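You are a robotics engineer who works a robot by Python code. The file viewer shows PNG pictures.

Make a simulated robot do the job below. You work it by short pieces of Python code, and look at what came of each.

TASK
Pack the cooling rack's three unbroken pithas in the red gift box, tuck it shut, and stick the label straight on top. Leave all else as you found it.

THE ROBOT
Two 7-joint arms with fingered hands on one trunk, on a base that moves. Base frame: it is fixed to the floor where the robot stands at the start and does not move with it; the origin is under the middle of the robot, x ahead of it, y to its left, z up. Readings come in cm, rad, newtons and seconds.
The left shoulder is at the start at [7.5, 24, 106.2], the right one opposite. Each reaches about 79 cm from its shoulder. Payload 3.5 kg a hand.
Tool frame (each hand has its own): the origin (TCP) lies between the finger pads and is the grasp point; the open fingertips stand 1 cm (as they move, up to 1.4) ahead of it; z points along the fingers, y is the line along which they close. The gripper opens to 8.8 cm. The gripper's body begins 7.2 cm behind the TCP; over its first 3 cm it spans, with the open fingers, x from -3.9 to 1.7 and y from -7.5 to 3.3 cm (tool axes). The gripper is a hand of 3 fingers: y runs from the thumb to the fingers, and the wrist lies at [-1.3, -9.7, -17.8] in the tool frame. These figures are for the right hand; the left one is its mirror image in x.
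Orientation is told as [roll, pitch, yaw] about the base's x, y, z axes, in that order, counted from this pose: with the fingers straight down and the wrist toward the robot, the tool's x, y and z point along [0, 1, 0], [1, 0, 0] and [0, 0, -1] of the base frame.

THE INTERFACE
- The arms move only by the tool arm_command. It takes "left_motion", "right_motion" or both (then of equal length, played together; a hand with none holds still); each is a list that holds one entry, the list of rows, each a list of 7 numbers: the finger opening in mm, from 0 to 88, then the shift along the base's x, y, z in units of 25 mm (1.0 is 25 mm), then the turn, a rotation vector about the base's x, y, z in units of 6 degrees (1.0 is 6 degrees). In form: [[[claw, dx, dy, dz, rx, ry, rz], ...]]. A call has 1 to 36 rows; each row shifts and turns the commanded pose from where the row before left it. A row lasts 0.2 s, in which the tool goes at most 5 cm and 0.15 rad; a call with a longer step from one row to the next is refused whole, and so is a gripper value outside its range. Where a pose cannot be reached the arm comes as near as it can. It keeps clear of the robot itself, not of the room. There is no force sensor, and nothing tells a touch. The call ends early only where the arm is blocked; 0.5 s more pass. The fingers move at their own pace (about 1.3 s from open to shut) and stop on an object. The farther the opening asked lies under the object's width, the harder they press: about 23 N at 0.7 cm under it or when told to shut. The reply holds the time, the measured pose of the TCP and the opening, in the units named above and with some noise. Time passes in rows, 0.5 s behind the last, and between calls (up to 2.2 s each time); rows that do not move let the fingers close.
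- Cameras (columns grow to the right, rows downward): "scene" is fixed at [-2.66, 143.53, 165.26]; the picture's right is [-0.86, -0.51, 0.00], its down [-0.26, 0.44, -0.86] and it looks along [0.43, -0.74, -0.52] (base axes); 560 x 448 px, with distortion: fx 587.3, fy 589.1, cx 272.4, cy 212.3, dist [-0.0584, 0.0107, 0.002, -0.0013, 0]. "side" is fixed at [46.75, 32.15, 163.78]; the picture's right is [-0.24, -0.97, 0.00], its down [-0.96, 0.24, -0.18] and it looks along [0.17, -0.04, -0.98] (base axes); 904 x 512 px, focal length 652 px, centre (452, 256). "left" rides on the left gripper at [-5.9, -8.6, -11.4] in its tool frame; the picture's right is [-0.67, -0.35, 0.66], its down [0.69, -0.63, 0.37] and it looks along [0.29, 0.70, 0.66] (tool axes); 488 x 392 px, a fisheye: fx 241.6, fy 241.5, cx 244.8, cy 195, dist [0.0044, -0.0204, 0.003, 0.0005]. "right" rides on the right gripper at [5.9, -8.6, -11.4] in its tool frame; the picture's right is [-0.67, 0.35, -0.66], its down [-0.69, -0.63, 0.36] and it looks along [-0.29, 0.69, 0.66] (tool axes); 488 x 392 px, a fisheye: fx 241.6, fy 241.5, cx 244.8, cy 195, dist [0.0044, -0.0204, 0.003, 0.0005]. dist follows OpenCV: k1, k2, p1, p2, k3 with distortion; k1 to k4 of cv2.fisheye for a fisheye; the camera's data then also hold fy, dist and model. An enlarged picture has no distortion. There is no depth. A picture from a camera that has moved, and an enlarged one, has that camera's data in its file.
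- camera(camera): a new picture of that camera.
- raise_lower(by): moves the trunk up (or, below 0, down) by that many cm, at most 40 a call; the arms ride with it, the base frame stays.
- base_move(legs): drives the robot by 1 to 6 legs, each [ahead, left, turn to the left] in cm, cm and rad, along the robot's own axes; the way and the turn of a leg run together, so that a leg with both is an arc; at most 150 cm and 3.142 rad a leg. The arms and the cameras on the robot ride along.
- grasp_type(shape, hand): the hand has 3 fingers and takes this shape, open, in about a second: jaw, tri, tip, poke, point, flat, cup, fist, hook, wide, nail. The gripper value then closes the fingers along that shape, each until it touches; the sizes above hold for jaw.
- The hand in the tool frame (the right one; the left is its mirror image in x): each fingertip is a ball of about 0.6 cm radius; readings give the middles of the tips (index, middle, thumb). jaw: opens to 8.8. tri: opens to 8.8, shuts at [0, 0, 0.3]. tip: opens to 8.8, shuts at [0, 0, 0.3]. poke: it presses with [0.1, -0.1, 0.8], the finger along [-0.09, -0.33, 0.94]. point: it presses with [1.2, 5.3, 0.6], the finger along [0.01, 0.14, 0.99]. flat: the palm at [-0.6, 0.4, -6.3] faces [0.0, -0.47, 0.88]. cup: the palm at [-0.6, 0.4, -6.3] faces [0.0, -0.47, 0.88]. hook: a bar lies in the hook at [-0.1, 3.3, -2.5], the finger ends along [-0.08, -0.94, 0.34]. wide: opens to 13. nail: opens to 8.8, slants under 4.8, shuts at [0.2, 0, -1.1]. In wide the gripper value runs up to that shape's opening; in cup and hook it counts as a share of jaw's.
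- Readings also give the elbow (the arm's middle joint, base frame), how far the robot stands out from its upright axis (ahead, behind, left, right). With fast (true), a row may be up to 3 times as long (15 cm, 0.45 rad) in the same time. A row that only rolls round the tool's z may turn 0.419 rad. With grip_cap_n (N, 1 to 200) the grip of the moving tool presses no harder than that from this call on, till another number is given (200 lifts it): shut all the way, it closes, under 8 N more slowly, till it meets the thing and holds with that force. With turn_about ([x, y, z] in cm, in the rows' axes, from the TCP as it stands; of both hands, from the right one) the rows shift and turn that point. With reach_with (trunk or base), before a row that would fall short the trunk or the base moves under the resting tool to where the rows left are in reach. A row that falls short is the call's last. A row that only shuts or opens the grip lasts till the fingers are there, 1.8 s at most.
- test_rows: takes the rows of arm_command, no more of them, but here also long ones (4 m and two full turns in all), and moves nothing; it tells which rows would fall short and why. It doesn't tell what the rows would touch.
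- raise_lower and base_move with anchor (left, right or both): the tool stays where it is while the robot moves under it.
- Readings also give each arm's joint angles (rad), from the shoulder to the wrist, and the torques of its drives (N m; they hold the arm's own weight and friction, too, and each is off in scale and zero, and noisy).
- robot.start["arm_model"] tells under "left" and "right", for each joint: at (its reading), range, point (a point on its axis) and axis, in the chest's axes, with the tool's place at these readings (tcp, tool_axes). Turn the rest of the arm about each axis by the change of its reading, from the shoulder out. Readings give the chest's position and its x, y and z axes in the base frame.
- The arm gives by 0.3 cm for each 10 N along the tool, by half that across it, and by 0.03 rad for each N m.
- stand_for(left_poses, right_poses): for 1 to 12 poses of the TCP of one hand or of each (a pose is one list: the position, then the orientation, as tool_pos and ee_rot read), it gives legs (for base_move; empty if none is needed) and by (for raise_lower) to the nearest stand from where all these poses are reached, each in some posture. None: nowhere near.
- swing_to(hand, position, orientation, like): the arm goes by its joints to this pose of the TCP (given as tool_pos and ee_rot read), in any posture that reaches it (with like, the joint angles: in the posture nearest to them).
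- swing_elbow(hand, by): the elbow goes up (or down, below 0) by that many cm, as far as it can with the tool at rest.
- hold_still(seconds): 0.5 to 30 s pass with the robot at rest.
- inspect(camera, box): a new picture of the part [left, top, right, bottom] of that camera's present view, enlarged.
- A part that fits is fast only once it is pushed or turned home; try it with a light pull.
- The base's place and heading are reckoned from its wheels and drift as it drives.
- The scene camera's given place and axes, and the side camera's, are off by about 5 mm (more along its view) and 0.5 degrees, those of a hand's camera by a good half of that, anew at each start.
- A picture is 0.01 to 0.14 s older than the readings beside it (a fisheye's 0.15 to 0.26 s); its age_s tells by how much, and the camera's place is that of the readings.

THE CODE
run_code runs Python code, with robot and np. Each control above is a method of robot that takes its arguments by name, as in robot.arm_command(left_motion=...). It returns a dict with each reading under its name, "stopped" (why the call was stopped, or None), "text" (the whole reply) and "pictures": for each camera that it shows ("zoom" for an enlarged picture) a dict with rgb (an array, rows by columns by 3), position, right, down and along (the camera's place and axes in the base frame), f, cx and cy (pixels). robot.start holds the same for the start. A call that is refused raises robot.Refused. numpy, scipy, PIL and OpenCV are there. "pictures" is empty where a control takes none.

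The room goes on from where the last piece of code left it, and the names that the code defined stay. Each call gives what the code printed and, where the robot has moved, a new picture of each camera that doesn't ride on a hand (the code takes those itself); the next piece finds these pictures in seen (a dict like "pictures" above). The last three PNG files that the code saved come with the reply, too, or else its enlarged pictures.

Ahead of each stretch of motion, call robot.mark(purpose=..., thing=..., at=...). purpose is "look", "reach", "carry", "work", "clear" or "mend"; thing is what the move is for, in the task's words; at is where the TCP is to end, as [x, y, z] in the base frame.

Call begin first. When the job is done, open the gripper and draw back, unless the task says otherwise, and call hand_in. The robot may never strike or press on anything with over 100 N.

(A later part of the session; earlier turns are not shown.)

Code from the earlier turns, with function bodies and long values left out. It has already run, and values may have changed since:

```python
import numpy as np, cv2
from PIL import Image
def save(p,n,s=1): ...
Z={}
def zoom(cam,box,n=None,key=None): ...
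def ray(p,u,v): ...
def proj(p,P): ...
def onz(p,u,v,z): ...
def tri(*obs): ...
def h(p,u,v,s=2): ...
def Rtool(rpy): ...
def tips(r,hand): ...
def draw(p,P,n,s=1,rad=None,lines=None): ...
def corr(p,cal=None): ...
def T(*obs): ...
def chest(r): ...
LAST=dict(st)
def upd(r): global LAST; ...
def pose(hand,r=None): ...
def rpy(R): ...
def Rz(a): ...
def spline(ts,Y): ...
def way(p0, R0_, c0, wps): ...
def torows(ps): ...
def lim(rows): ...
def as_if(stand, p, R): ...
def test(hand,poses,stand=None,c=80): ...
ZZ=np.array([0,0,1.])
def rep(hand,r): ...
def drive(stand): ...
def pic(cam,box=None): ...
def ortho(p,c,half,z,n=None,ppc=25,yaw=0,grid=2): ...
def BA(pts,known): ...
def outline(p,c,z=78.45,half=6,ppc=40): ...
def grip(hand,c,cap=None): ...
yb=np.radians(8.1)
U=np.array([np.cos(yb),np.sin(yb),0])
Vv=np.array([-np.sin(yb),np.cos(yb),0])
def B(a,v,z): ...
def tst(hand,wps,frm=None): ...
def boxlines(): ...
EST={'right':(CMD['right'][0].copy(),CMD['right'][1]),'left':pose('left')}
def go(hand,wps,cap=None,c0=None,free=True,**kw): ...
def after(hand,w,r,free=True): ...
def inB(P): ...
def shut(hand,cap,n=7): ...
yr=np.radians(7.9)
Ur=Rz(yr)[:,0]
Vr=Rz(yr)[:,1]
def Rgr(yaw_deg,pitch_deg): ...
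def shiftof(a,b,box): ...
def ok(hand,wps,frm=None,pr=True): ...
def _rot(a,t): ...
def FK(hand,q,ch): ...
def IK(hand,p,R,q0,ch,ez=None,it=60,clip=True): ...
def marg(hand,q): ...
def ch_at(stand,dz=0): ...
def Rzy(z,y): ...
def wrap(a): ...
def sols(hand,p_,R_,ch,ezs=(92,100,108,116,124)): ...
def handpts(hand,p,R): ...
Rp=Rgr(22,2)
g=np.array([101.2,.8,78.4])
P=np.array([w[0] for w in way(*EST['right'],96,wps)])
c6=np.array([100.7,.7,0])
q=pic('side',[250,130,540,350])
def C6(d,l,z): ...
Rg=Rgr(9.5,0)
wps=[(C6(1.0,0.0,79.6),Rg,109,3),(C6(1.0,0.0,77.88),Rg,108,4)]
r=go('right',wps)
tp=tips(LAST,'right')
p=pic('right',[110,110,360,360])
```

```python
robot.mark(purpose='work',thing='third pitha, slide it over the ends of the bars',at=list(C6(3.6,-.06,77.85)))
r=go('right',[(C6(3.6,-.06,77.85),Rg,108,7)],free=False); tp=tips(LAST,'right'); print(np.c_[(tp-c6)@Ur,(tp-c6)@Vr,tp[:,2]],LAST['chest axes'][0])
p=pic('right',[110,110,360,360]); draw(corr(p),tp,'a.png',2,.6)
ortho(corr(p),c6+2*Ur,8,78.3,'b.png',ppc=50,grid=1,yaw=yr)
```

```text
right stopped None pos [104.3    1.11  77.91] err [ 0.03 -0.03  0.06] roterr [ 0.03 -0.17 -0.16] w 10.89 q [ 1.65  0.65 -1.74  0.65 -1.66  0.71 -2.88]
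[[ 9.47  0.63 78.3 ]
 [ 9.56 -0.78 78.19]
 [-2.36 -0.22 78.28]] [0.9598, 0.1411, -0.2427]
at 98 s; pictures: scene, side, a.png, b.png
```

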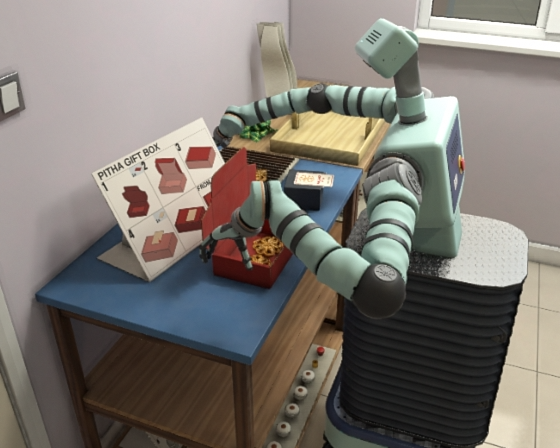

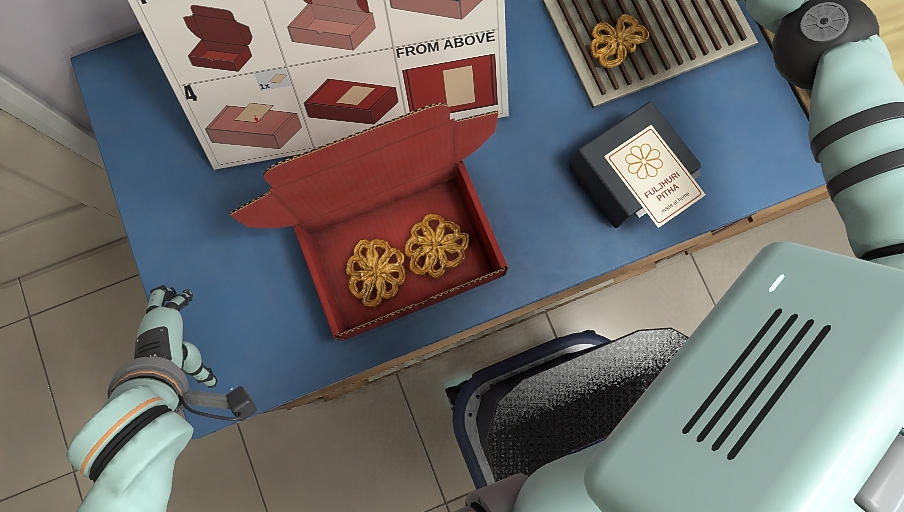

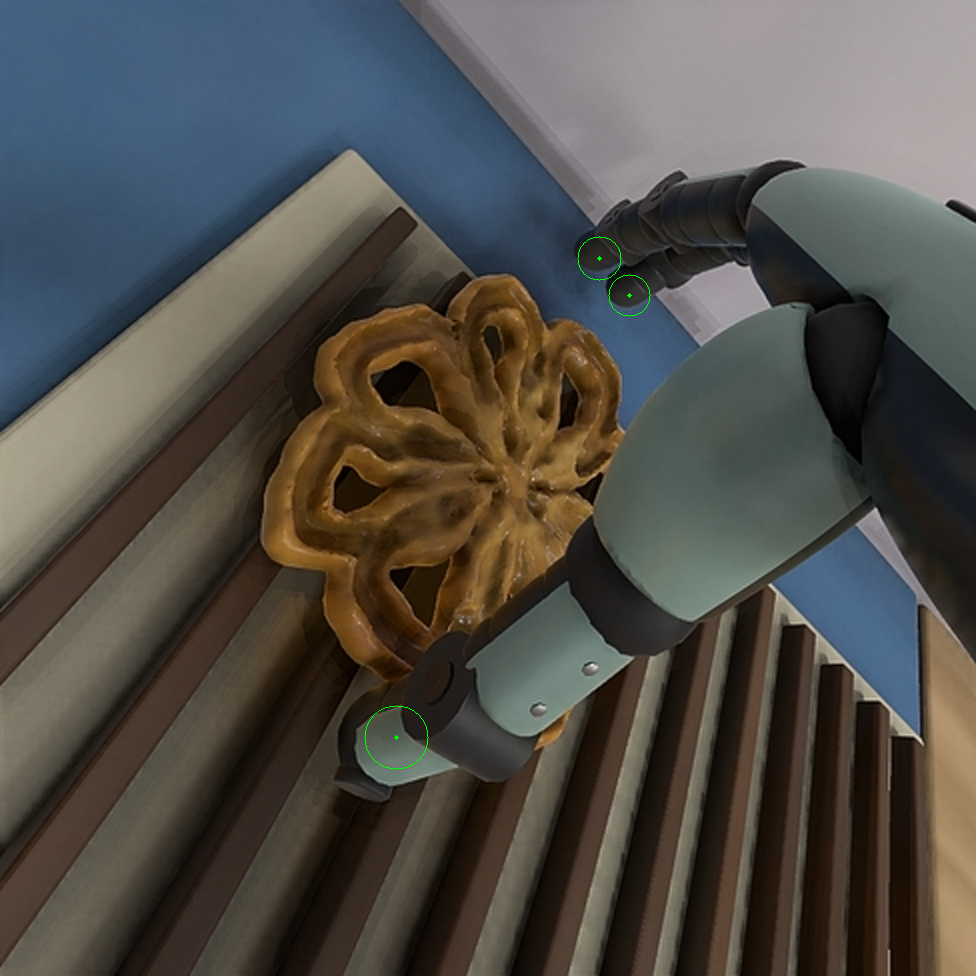

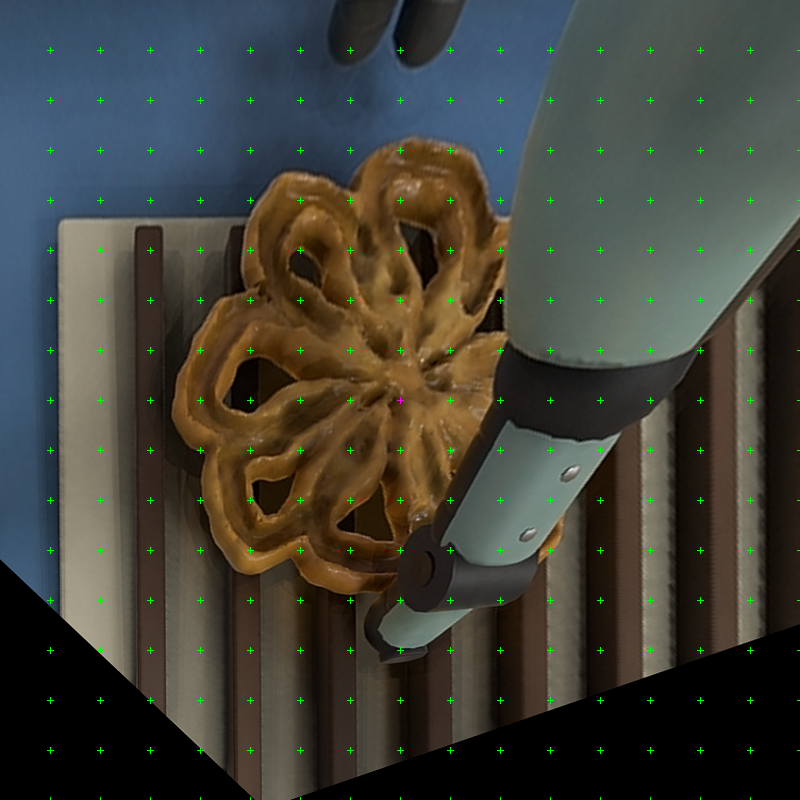

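```python
Rg=Rgr(8.3,0); g=C6(2.5,-.12,78.15)
robot.mark(purpose='reach',thing='third unbroken pitha on the cooling rack',at=list(g))
r=go('right',[(g,Rg,104,3)],free=False)
r=shut('right',5,9); tp=tips(LAST,'right'); print(np.c_[(tp-c6)@Ur,(tp-c6)@Vr,tp[:,2]],LAST['chest axes'][0])
p=pic('right',[130,130,340,340]); draw(corr(p),tp,'a.png',2,.6)
```

```text
right stopped None pos [103.28   0.92  78.17] err [ 0.09 -0.    0.02] roterr [ 0.27  0.15 -0.16] w 10.67 q [ 1.68  0.72 -1.79  0.8  -1.74  0.7  -2.71]
shut 101.9 None 7.85 [[0.52, 4.27, 0.25], [-0.85, 4.48, 0.31], [-0.05, -4.66, 0.13]] [103.27, 0.87, 78.2]
[[ 6.84  0.36 77.94]
 [ 7.05 -1.01 77.88]
 [-2.09 -0.26 78.08]] [0.9598, 0.1411, -0.2426]
at 102 s; pictures: scene, side, a.png
```

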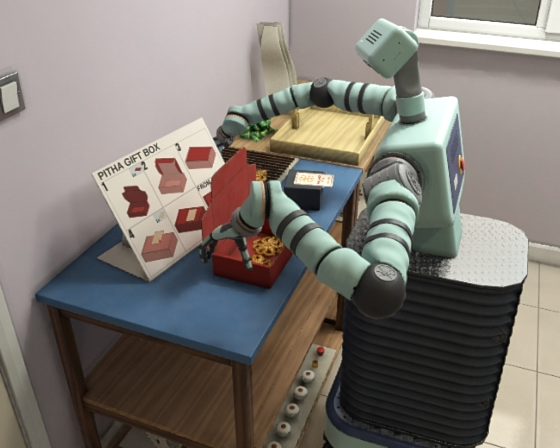

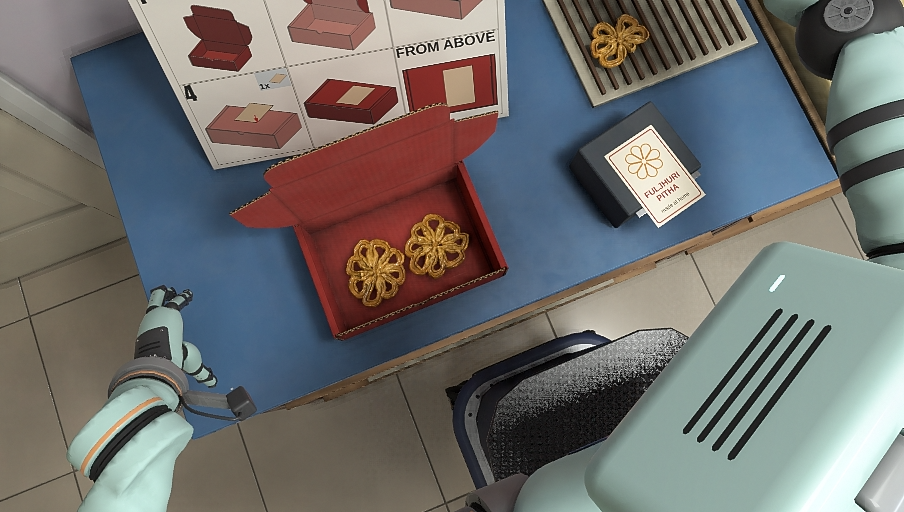

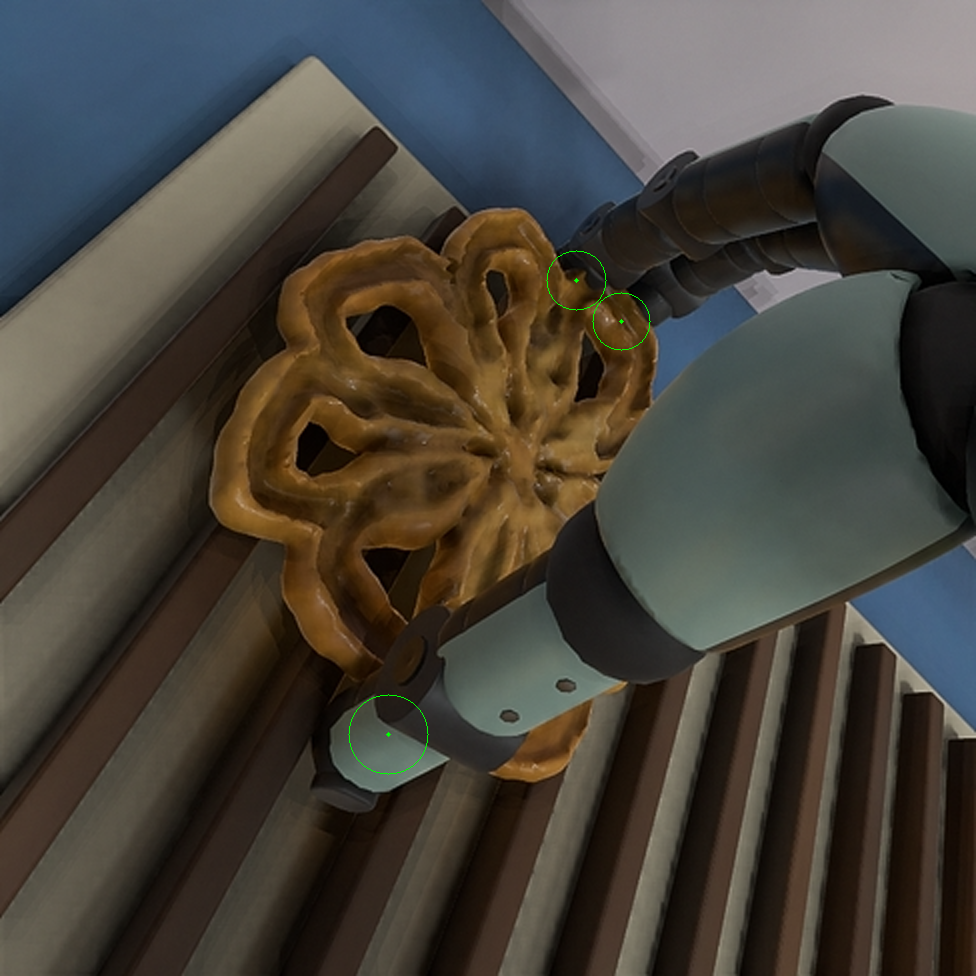

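```python
robot.mark(purpose='carry',thing='third pitha into the red gift box',at=list(B(7.8,0,78.2)))
p1=p
r=go('right',[(g+[0,0,2.2],Rg,0,6)]); print(r['right_fingertips'])
p=pic('right',[130,130,340,340]); draw(corr(p),tips(LAST,'right'),'a.png',2,.6); print(shiftof(p1,p,(225,110,275,200)),shiftof(p1,p,(140,260,200,330)))
sq=corr(Z['side_two']); print(inB(onz(sq,406,327,77.5)),inB(onz(sq,545,268,77.5)))
```

```text
right stopped None pos [103.11   0.89  80.44] err [-0.08 -0.03  0.09] roterr [ 0.11  0.02 -0.11] w 7.75 q [ 1.73  0.75 -1.8   0.85 -1.74  0.73 -2.71]
[[0.5, 4.16, 0.26], [-0.9, 4.42, 0.39], [-0.05, -4.66, 0.13]]
(0, 2, 0.92) (1, 3, 0.89)
[ 8.21  4.37 77.5 ] [ 8.   -4.34 77.5 ]
at 103 s; pictures: scene, side, a.png
```

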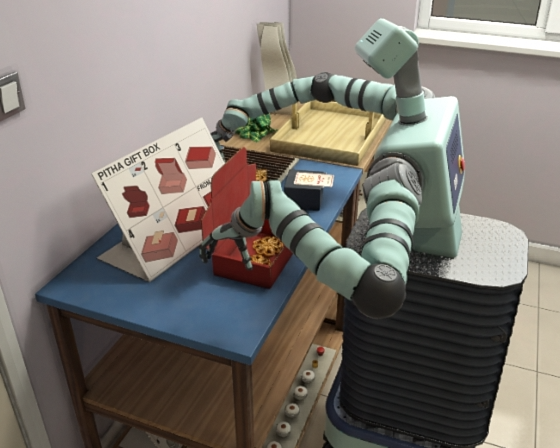

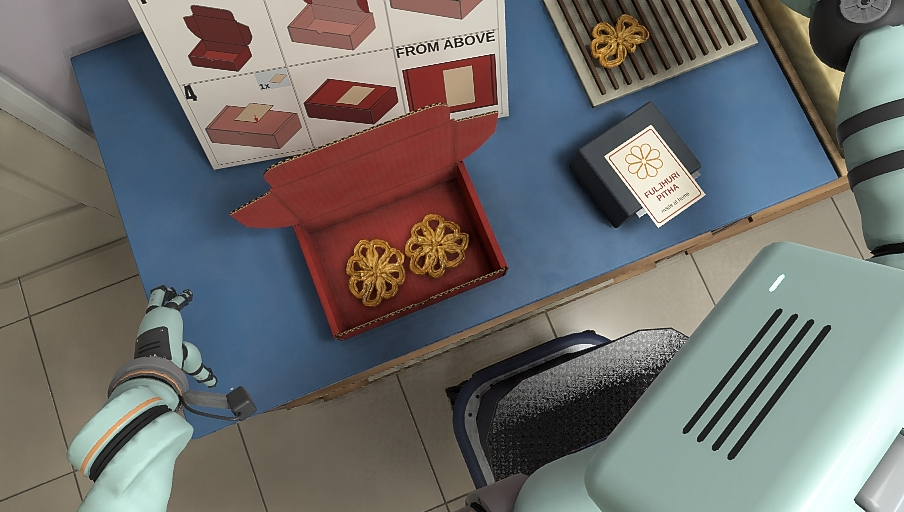

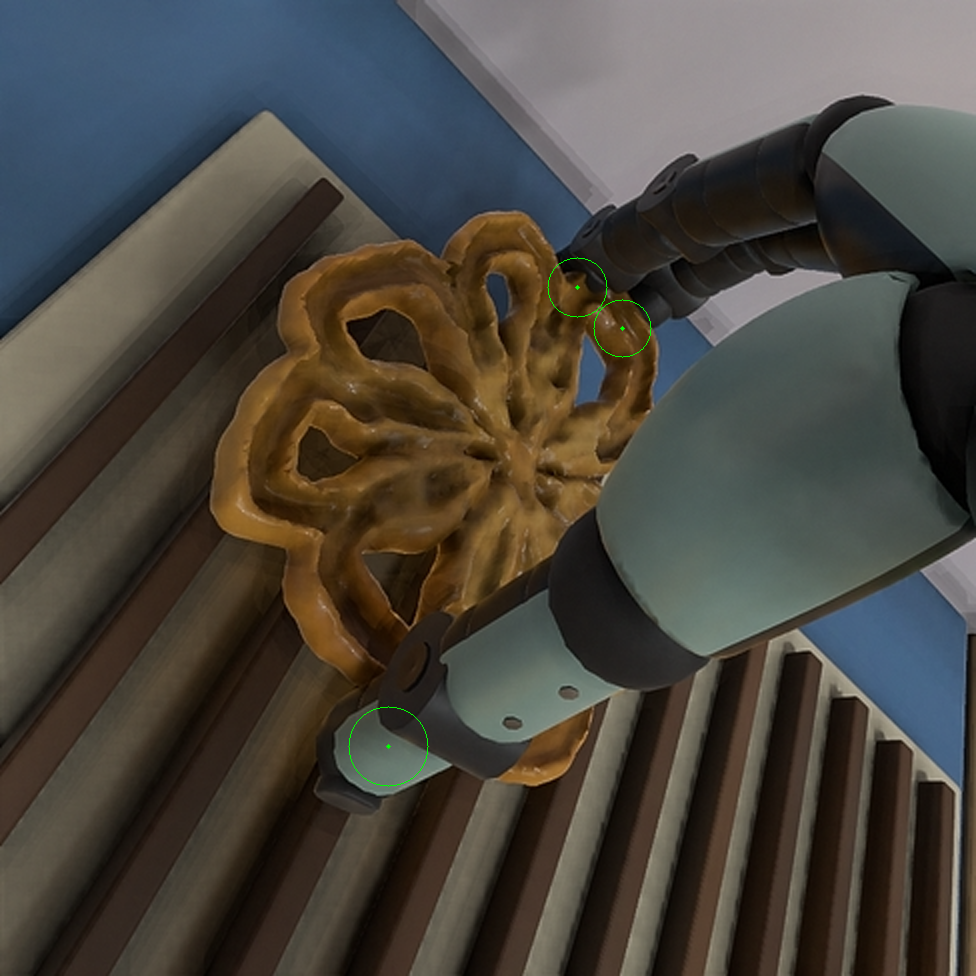

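```python
Rp=Rgr(12,0)
wps=[(np.array([92,1.2,83]),Rgr(9,0),0,7),(np.array([79,2.5,86.3]),Rgr(12,0),0,5),(B(8.3,-22,86.4),Rgr(16,0),0,8),(B(8.6,-10,86),Rgr(14,0),0,5),(B(8.0,0,82.5),Rp,0,7)]
assert ok('right',wps+[(B(8.0,0,78.2),Rp,0,4)])
P=np.array([w[0] for w in way(*EST['right'],0,wps)]); print(inB(P)[[9,10,11,12,16,20,25,27,28,29]])
p1=p
r=go('right',wps); print(r['right_fingertips'])
p=pic('right',[130,130,340,340]); print(shiftof(p1,p,(225,110,275,200)),shiftof(p1,p,(140,260,200,330)))
p=pic('right'); draw(corr(p),tips(LAST,'right'),'a.png',2,.6,boxlines())
q=pic('side',[250,130,540,350]); draw(corr(q),tips(LAST,'right'),'c.png',1,.6,boxlines())
```

```text
(36, np.float64(3.02), np.float64(0.013)) every row is in reach
[[-10.76 -36.51  84.5 ]
 [ -7.95 -35.84  85.35]
 [ -5.28 -35.12  86.02]
 [ -3.02 -34.41  86.3 ]
 [  4.23 -29.32  86.38]
 [  8.3  -22.    86.4 ]
 [  8.6  -10.    86.  ]
 [  8.41  -6.17  85.17]
 [  8.29  -4.29  84.49]
 [  8.18  -2.6   83.78]]
right stopped None pos [63.23 34.97 82.65] err [-0.01 -0.04  0.15] roterr [-0.18  0.02 -0.2 ] w 7.45 q [ 2.15  0.12 -1.73  1.7  -2.46  1.57 -1.49]
[[0.52, 4.1, 0.33], [-0.98, 4.42, 0.41], [-0.1, -4.73, 0.2]]
(4, 1, 0.84) (3, -1, 0.67)
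at 111 s; pictures: scene, side, a.png, c.png
```

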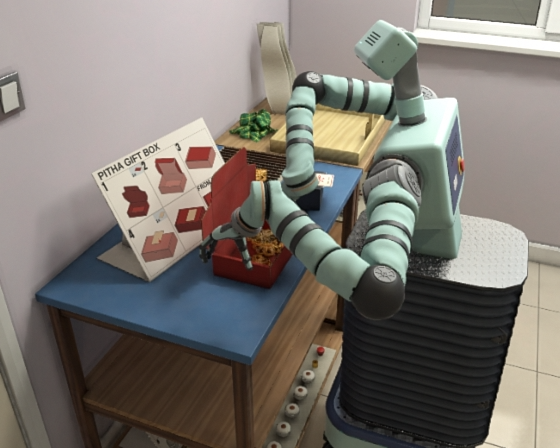

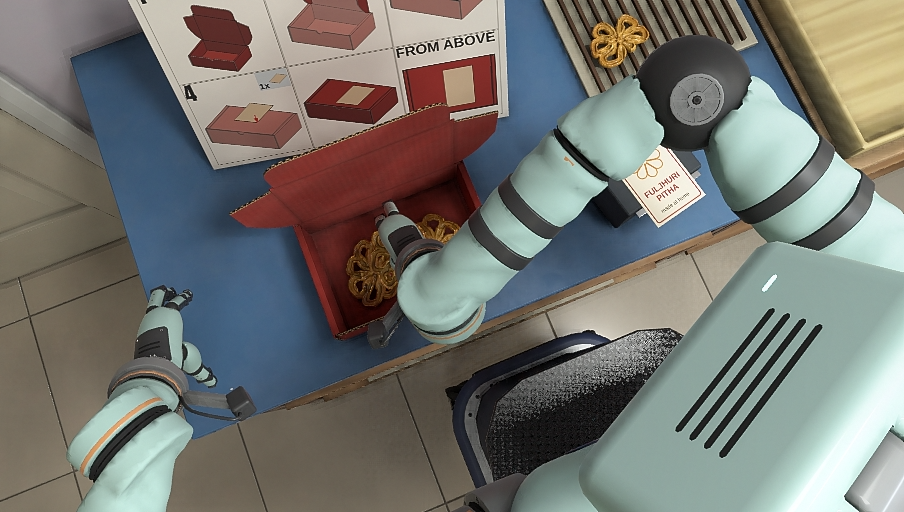

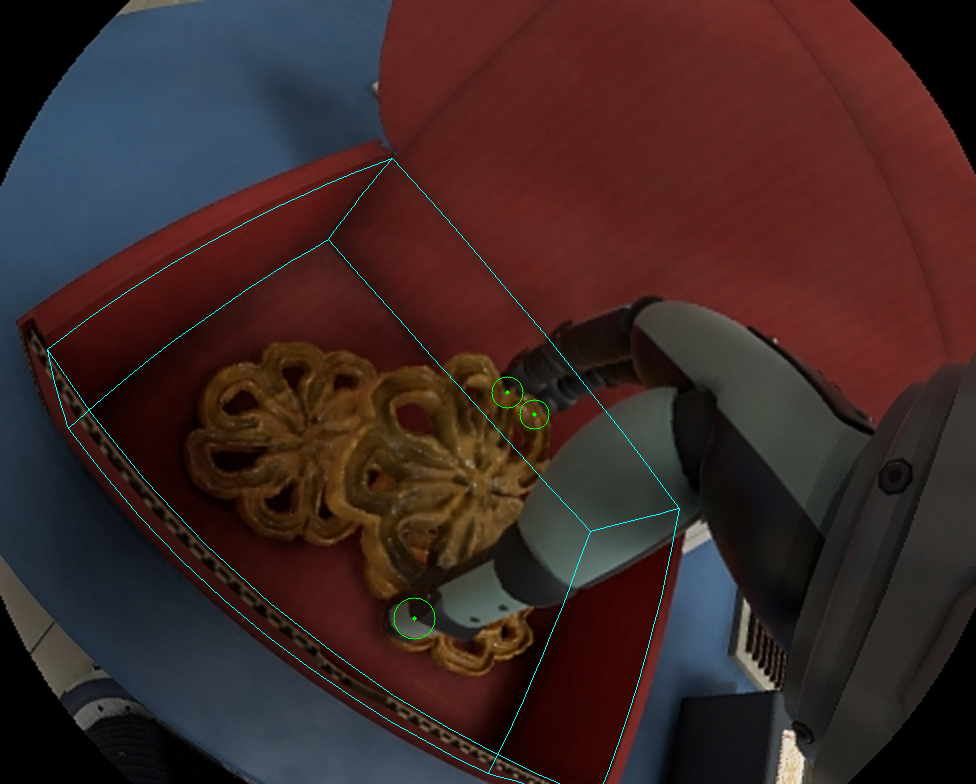

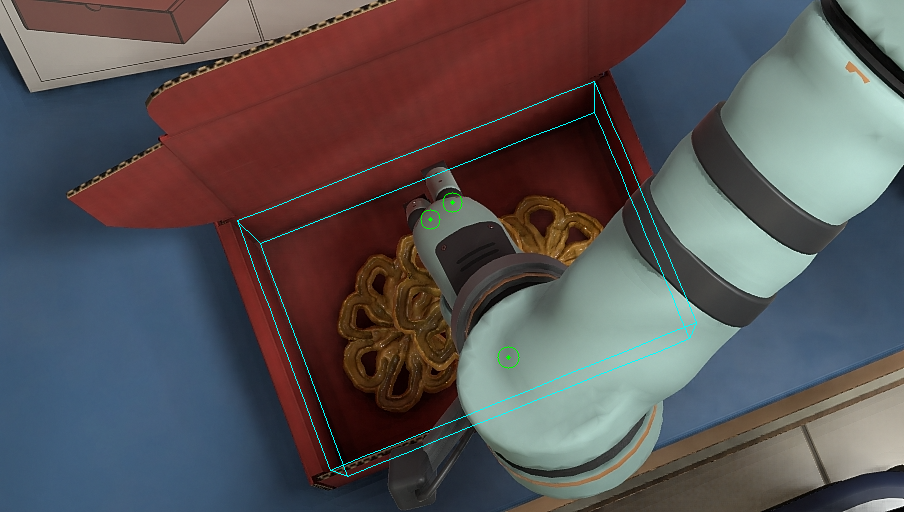

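```python
gp=B(8.05,0.05,78.3)
r=go('right',[(gp,Rp,0,7)])
robot.mark(purpose='clear',thing='third pitha in the red gift box',at=list(gp+[0,0,8]))
r=go('right',[(gp,Rp,101,7)],c0=76,free=False); print(r['right_fingertips'])
p=pic('right',[110,110,360,360]); draw(corr(p),tips(LAST,'right'),'a.png',2,.6,boxlines())
```

```text
right stopped None pos [63.22 35.09 78.25] err [ 0.04  0.03 -0.05] roterr [-0.29 -0.   -0.2 ] w 7.76 q [ 2.08  0.05 -1.8   1.65 -2.51  1.53 -1.43]
right stopped None pos [63.23 35.08 78.26] err [ 0.05  0.02 -0.04] roterr [-0.17 -0.04 -0.31] w 9.53 q [ 2.08  0.05 -1.8   1.65 -2.51  1.53 -1.43]
[[0.59, 5.35, 0.11], [-0.87, 5.68, 0.03], [-0.04, -5.68, -0.19]]
at 124 s; pictures: scene, side, a.png
```

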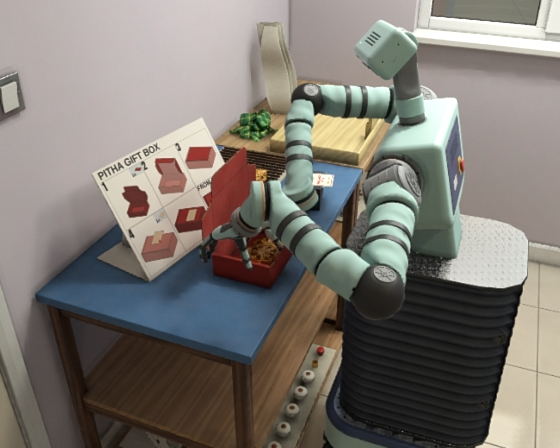

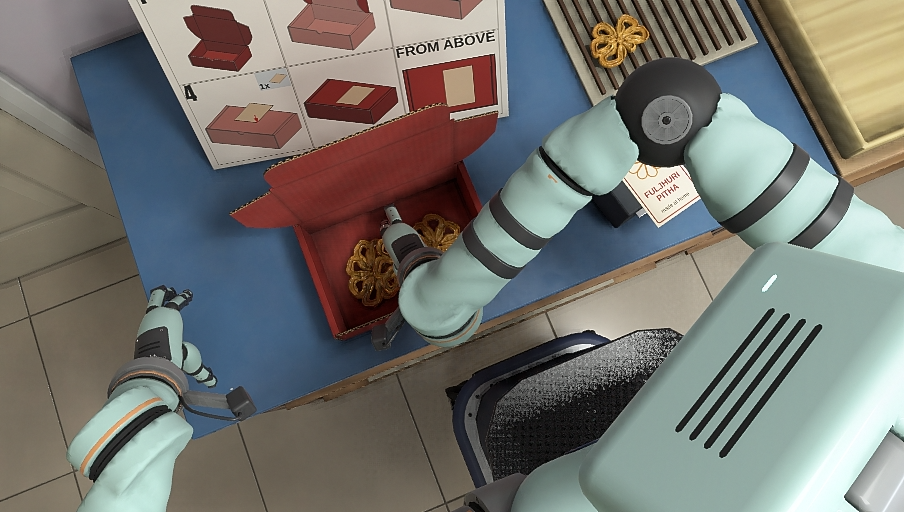

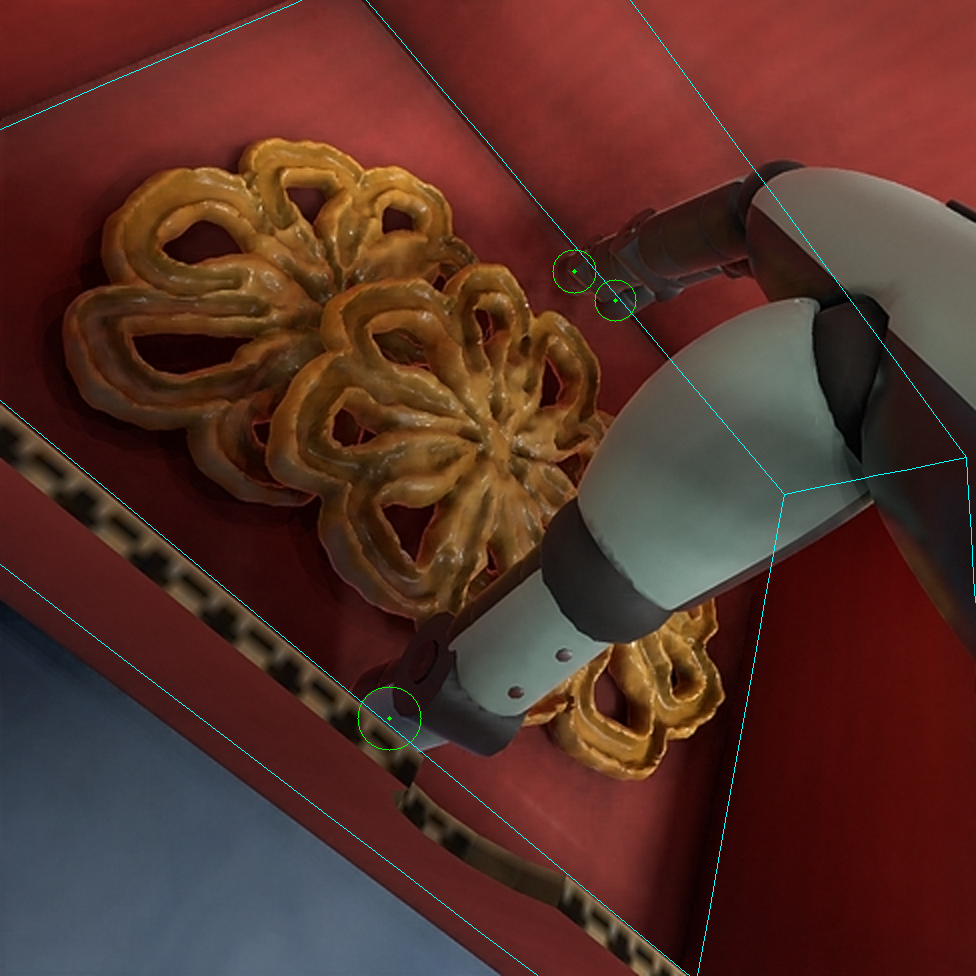

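```python
wps=[(B(7.9,0,83.5),Rp,101,4),(B(10,-1,89),Rp,88,5)]; assert ok('right',wps)
r=go('right',wps)
pl=pic('left',[150,0,420,230]); Z['left_v2z']=pl
def ortho2(p,o,ex,ey,w,hh,n=None,ppc=30,grid=1):
    # picture of a plane: o is the top left corner, ex to the right, ey downward
    j,i=np.meshgrid(np.arange(int(w*ppc)),np.arange(int(hh*ppc)))
    X=o+(j.reshape(-1,1)/ppc)*ex+(i.reshape(-1,1)/ppc)*ey
    uv=proj(p,X).reshape(*j.shape,2).astype(np.float32); im=cv2.remap(p['rgb'],uv[...,0],uv[...,1],cv2.INTER_CUBIC)
    for a in np.arange(0,w,grid):
        for b in np.arange(0,hh,grid): cv2.drawMarker(im,(int(a*ppc),int(b*ppc)),(0,255,0) if (a%5 or b%5) else (255,255,255),cv2.MARKER_CROSS,5,1)
    if n: Image.fromarray(im).save(n)
    return im
ortho2(corr(Z['left_box']),B(-.1,20,105),-Vv,-ZZ,40,25,'a.png',25)
ortho2(corr(Z['right_box']),B(-.1,20,105),-Vv,-ZZ,40,25,'b.png',25)
```

```text
(9, np.float64(1.71), np.float64(0.0)) every row is in reach
right stopped None pos [61.76 33.6  88.99] err [ 0.36 -0.14 -0.01] roterr [ 0.27 -0.18  0.09] w 8.73 q [ 2.28  0.22 -1.63  1.83 -2.36  1.64 -1.52]
at 127 s; pictures: scene, side, a.png, b.png
```

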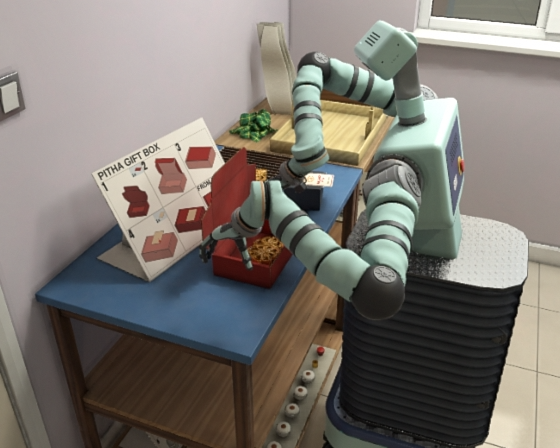

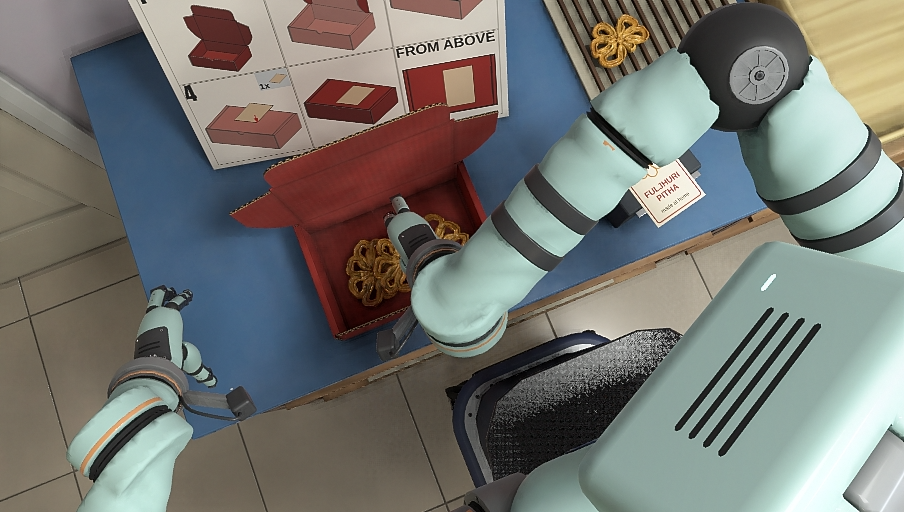

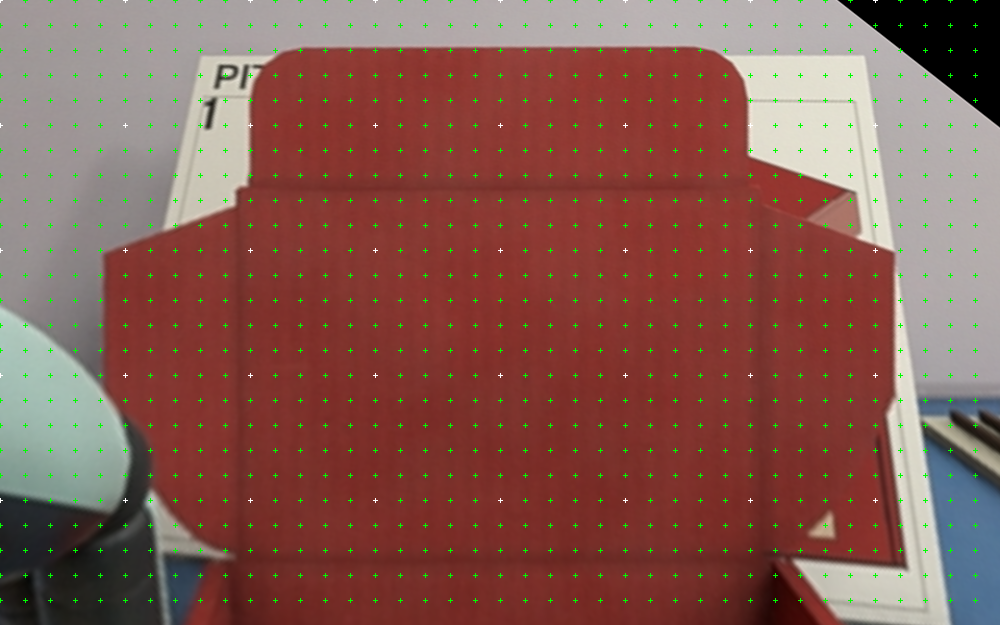

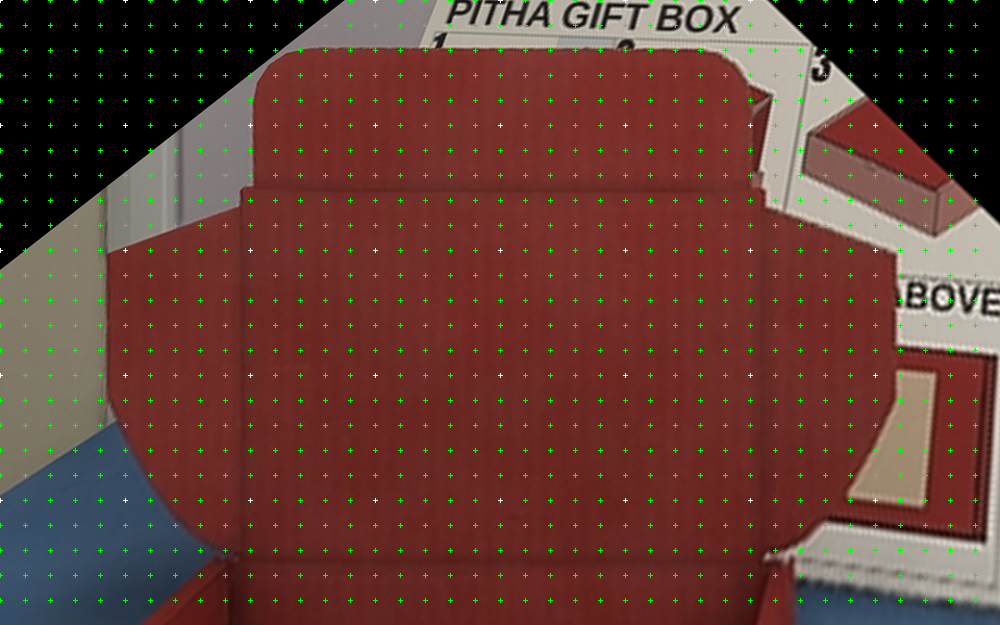

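```python
ZH=82.6; WC=10.43; A0=-0.15
def sideR(sg,gam,beta):
    # sg=+1 left, -1 right. gam: turn about the crease; beta: fingers' downward tilt
    g_,b_=np.radians(gam),np.radians(beta); out=sg*Vv
    e=out*np.cos(g_)-U*np.sin(g_); n=out*np.sin(g_)+U*np.cos(g_)
    return Rzy(-e*np.cos(b_)-ZZ*np.sin(b_),n)
def sideP(sg,phi,R,op,r=3.9,s=9.4):
    f=np.radians(phi); out=sg*Vv; e=out*np.cos(f)-U*np.sin(f); n=out*np.sin(f)+U*np.cos(f)
    F=B(A0,sg*WC,ZH+s)+r*e+0.72*n     # middle of the two finger balls
    return F-R@np.array([0.2*sg,max(op/20+.57,.72),.33])
def flapway(sg,beta,gmax=52):
    w=[]
    R=sideR(sg,5,beta); w.append((B(A0,sg*19.5,ZH+9.4+1.5),R,45))
    w.append((sideP(sg,0,R,0),R,45))
    for phi,gam,op in((20,28,0),(40,43,0),(60,50,0),(80,gmax,0),(100,gmax,25),(115,gmax,32)):
        R=sideR(sg,gam,beta); w.append((sideP(sg,phi,R,op),R,op))
    return w
def test2(hand,poses,stand):
    ps=[(*pose(hand),80)]+[(*as_if(stand,w[0],w[1]),80) for w in poses]
    return robot.test_rows(**{hand+'_motion':[torows(ps)]})['text'].split('\n')[0][:200]
for stand in ([10,27.4,yb],[15,28.1,yb],[20,28.8,yb]):
  for beta in (10,25,40):
    print(stand[:2],beta,'R',test2('right',[(B(11,-16,93),sideR(-1,0,beta+20))]+flapway(-1,beta),stand))
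    print(stand[:2],beta,'L',test2('left',[(B(11,20,93),sideR(1,0,beta+20))]+flapway(1,beta),stand))
```

```text
[10, 27.4] 10 R every row is in reach
[10, 27.4] 10 L left hand would fall short: row 5, 6, 7, 8, 9 (row 5: the arm would meet the other arm; short by 0.3 cm and 0.052 rad; the last pose is in reach with the trunk moved by 5.0 cm; with reach_with the rob
[10, 27.4] 25 R every row is in reach
[10, 27.4] 25 L left hand would fall short: row 5, 6, 7, 8, 9 (row 5: the arm would meet the other arm; short by 0.6 cm and 0.105 rad; the last pose is in reach with the trunk moved by 10.0 cm; with reach_with the ro
[10, 27.4] 40 R right hand would fall short: row 5, 6, 7, 8, 9 (row 5: joint 5 at its end (1 is at the shoulder); short by 1.4 cm and 0.279 rad; another posture of the arm reaches the last pose; with reach_with the r
[10, 27.4] 40 L left hand would fall short: row 6, 7, 8, 9 (row 6: the arm would meet the other arm; short by 0.6 cm and 0.052 rad; the last pose is in reach with the trunk moved by -10.0 cm; with reach_with the robo
[15, 28.1] 10 R right hand would fall short: row 5, 6, 7, 8, 9 (row 5: joint 5 at its end (1 is at the shoulder); short by 1.5 cm and 0.279 rad; another posture of the arm reaches the last pose; with reach_with the r
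[15, 28.1] 10 L left hand would fall short: row 5, 6, 7, 8, 9 (row 5: the arm would meet the other arm; short by 0.4 cm and 0.07 rad; the last pose is in reach with the trunk moved by 10.0 cm; with reach_with the rob
[15, 28.1] 25 R every row is in reach
[15, 28.1] 25 L left hand would fall short: row 5, 6, 7, 8, 9 (row 5: the arm would meet the other arm; short by 0.5 cm and 0.087 rad; the last pose is in reach with the trunk moved by 10.0 cm; with reach_with the ro
[15, 28.1] 40 R right hand would fall short: row 4, 5, 6, 7, 8, 9 (row 4: joint 5 at its end (1 is at the shoulder); short by 0.4 cm and 0.07 rad; another posture of the arm reaches the last pose; with reach_with the
[15, 28.1] 40 L left hand would fall short: row 5, 6, 7, 8, 9 (row 5: the arm would meet the other arm; short by 0.7 cm and 0.122 rad; the last pose is in reach with the trunk moved by -10.0 cm; with reach_with the r
[20, 28.8] 10 R right hand would fall short: row 1, 2, 5, 6, 7, 8, 9 (row 1: joint 4, 5 at its end (1 is at the shoulder); short by 15.6 cm and 0.524 rad; another posture of the arm reaches the last pose; with reach_
[20, 28.8] 10 L left hand would fall short: row 6, 7, 8, 9 (row 6: the arm would meet the other arm; short by 1.2 cm and 0.105 rad; another posture of the arm reaches the last pose; with reach_with the robot looks fo
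[20, 28.8] 25 R right hand would fall short: row 1, 2, 4, 5, 6, 7, 8, 9 (row 1: joint 4, 5 at its end (1 is at the shoulder); short by 14.1 cm and 0.349 rad; another posture of the arm reaches the last pose; with rea
[20, 28.8] 25 L left hand would fall short: row 5, 6, 7, 8, 9 (row 5: the arm would meet the other arm; short by 1.3 cm and 0.262 rad; the last pose is in reach with the trunk moved by 5.0 cm; with reach_with the rob
[20, 28.8] 40 R right hand would fall short: row 1, 2, 4, 5, 6, 7, 8, 9 (row 1: joint 4 at its end (1 is at the shoulder); short by 12.9 cm and 0.227 rad; another posture of the arm reaches the last pose; with reach_
[20, 28.8] 40 L left hand would fall short: row 4, 5, 6, 7, 8, 9 (row 4: joint 1, 7 at its end (1 is at the shoulder); short by 0.4 cm and 0.07 rad; the last pose is in reach with the trunk moved by 10.0 cm; with rea
at 127 s; pictures: scene, side
```

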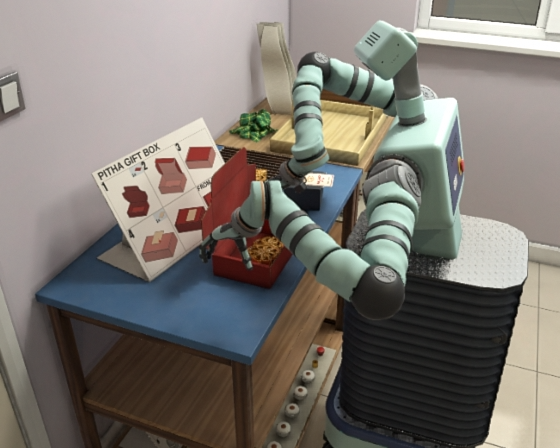

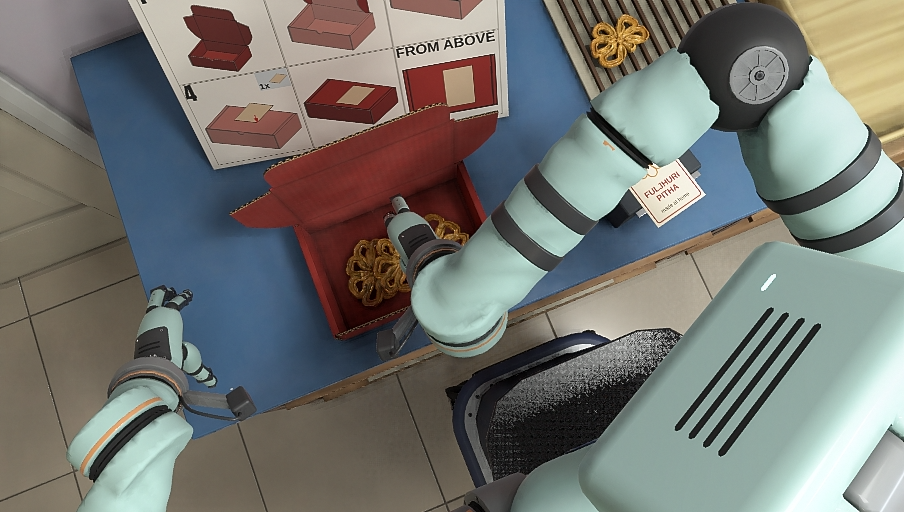

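```python
def test3(PL,PR,stand=None):
    f=(lambda w:as_if(stand,w[0],w[1])) if stand is not None else (lambda w:(w[0],w[1]))
    a=[(*pose('left'),80)]+[(*f(w),80) for w in PL]; b=[(*pose('right'),80)]+[(*f(w),80) for w in PR]
    t=robot.test_rows(left_motion=[torows(a)],right_motion=[torows(b)])['text'].split('\n')
    return ' || '.join(x[:150] for x in t if 'fingertips' not in x)
for stand in ([8,27.1,yb],[12,27.7,yb]):
  for beta in (10,20,30):
    for gm in (45,52):
      print(stand[:2],beta,gm,test3([(B(11,20,93),sideR(1,0,beta+20))]+flapway(1,beta,gm),[(B(11,-16,93),sideR(-1,0,beta+20))]+flapway(-1,beta,gm),stand))
```

```text
[8, 27.1] 10 45 every row is in reach
[8, 27.1] 10 52 every row is in reach
[8, 27.1] 20 45 every row is in reach
[8, 27.1] 20 52 every row is in reach
[8, 27.1] 30 45 every row is in reach
[8, 27.1] 30 52 every row is in reach
[12, 27.7] 10 45 right hand would fall short: row 5, 6, 7, 8, 9 (row 5: joint 5 at its end (1 is at the shoulder); short by 1.4 cm and 0.279 rad; another posture of th
[12, 27.7] 10 52 right hand would fall short: row 5, 6, 7, 8, 9 (row 5: joint 5 at its end (1 is at the shoulder); short by 1.4 cm and 0.279 rad; another posture of th
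[12, 27.7] 20 45 every row is in reach
[12, 27.7] 20 52 every row is in reach
[12, 27.7] 30 45 every row is in reach
[12, 27.7] 30 52 every row is in reach
at 127 s; pictures: scene, side
```

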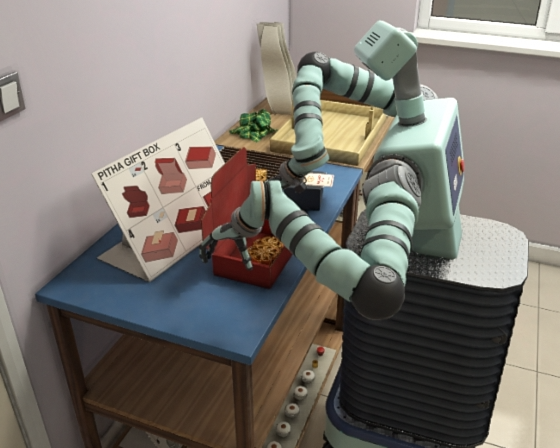

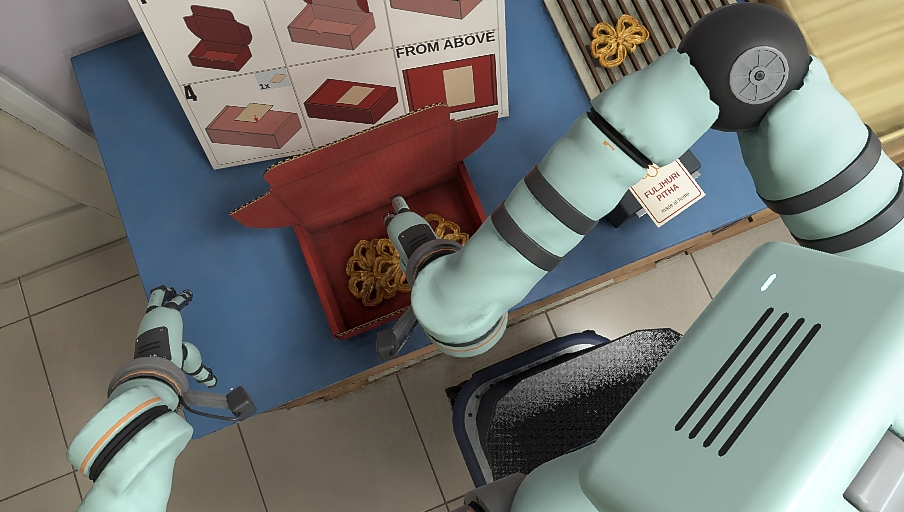

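```python
LL_=14.85
def lidframe(th):
    t=np.radians(th); es=-U*np.cos(t)+ZZ*np.sin(t); no=U*np.sin(t)+ZZ*np.cos(t); return es,no   # along the lid, outward normal
def frontR(sg,ang,beta):
    # ang: elevation (deg) of the direction that the fingers come from
    e,n=lidframe(ang); b_=np.radians(beta); return Rzy(-e*np.cos(b_)-sg*Vv*np.sin(b_),n)
def frontP(th,psi,R,op,r=3.8,v=0,sg=-1):
    es,no=lidframe(th); e,n=lidframe(th-psi)
    F=B(A0,v,ZH)+LL_*es+r*e+0.72*n
    return F-R@np.array([0.2*sg,max(op/20+.57,.72),.33])
def frontway(sg,beta,amin):
    w=[]; R=frontR(sg,80,beta); w.append((B(A0,sg*4,106),R,45)); w.append((frontP(90,0,R,0,v=sg*3,sg=sg),R,0))
    for th,psi,ang,op in((85,25,55,0),(75,50,30,0),(65,75,max(amin,10),0),(55,95,amin,20),(40,108,amin,40)):
        R=frontR(sg,ang,beta); w.append((frontP(th,psi,R,op,v=sg*3,sg=sg),R,op))
    return w
stand2=[10,27.4,yb]
FLw=[(B(11,20,93),sideR(1,0,42))]+flapway(1,22); FRw=[(B(11,-16,93),sideR(-1,0,42))]+flapway(-1,22)
backL=[(B(10,17,94),sideR(1,30,30))]; backR=[(B(10,-17,94),sideR(-1,30,30))]
for beta in (0,30,55):
  for amin in (20,0):
    w=frontway(-1,beta,amin); up=[(B(6,-12,105),frontR(-1,70,max(beta,20)))]
    print('R',beta,amin,test3(FLw+backL+[(B(10,20,94),sideR(1,20,30))]*(len(w)+1),FRw+backR+up+w,stand2))
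    w=frontway(1,beta,amin); up=[(B(6,12,105),frontR(1,70,max(beta,20)))]
    print('L',beta,amin,test3(FLw+backL+up+w,FRw+backR+[(B(10,-20,94),sideR(-1,20,30))]*(len(w)+1),stand2))
```

```text
R 0 20 right hand would fall short: row 11, 12, 13, 14, 15, 16, 17, 18 (row 11: joint 3, 7 at its end (1 is at the shoulder); short by 7.4 cm and 0.506 rad; 
L 0 20 every row is in reach
R 0 0 right hand would fall short: row 11, 12, 13, 14, 15, 16, 17, 18 (row 11: joint 3, 7 at its end (1 is at the shoulder); short by 7.4 cm and 0.506 rad; 
L 0 0 every row is in reach
R 30 20 right hand would fall short: row 11, 12, 13 (row 11: joint 3, 7 at its end (1 is at the shoulder); short by 6.2 cm and 0.367 rad; another posture of t
L 30 20 every row is in reach
R 30 0 right hand would fall short: row 11, 12, 13 (row 11: joint 3, 7 at its end (1 is at the shoulder); short by 6.2 cm and 0.367 rad; another posture of t
L 30 0 every row is in reach
R 55 20 every row is in reach
L 55 20 every row is in reach
R 55 0 every row is in reach
L 55 0 every row is in reach
at 127 s; pictures: scene, side
```

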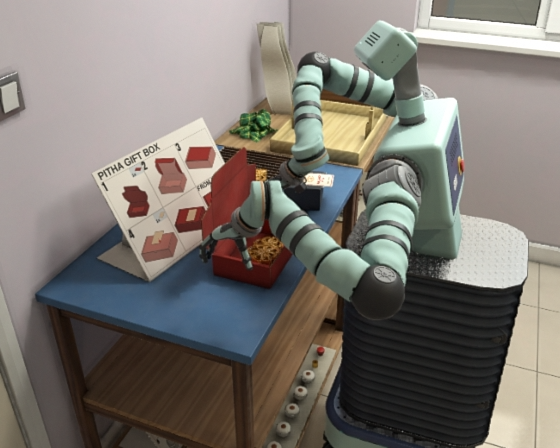

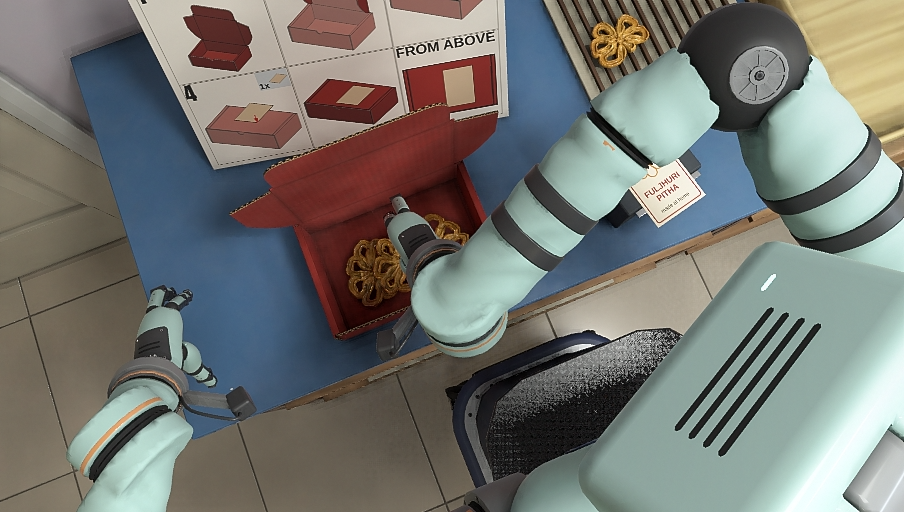

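```python
robot.mark(purpose='reach',thing='side flaps of the red gift box',at=list(B(0,-14.3,92)))
r=drive(stand2); print(r['stopped'],r['robot x, y, heading'],r['left_tool_pos'],r['right_tool_pos'])
EST={'left':pose('left'),'right':pose('right')}
TL1,TR1=tips(LAST,'left'),tips(LAST,'right')
q=pic('side',[250,130,540,350]); draw(corr(q),np.vstack([TL1,TR1]),'c.png',1,.6,boxlines())
p=pic('right'); draw(corr(p),TR1,'a.png',2,.6,boxlines())
p=pic('left'); draw(corr(p),TL1,'b.png',2,.6,boxlines())
```

```text
None [10.2, 27.45, 0.143] [42.87, 72.94, 91.63] [46.92, 47.61, 88.95]
at 129 s; pictures: scene, side, c.png, a.png, b.png
```

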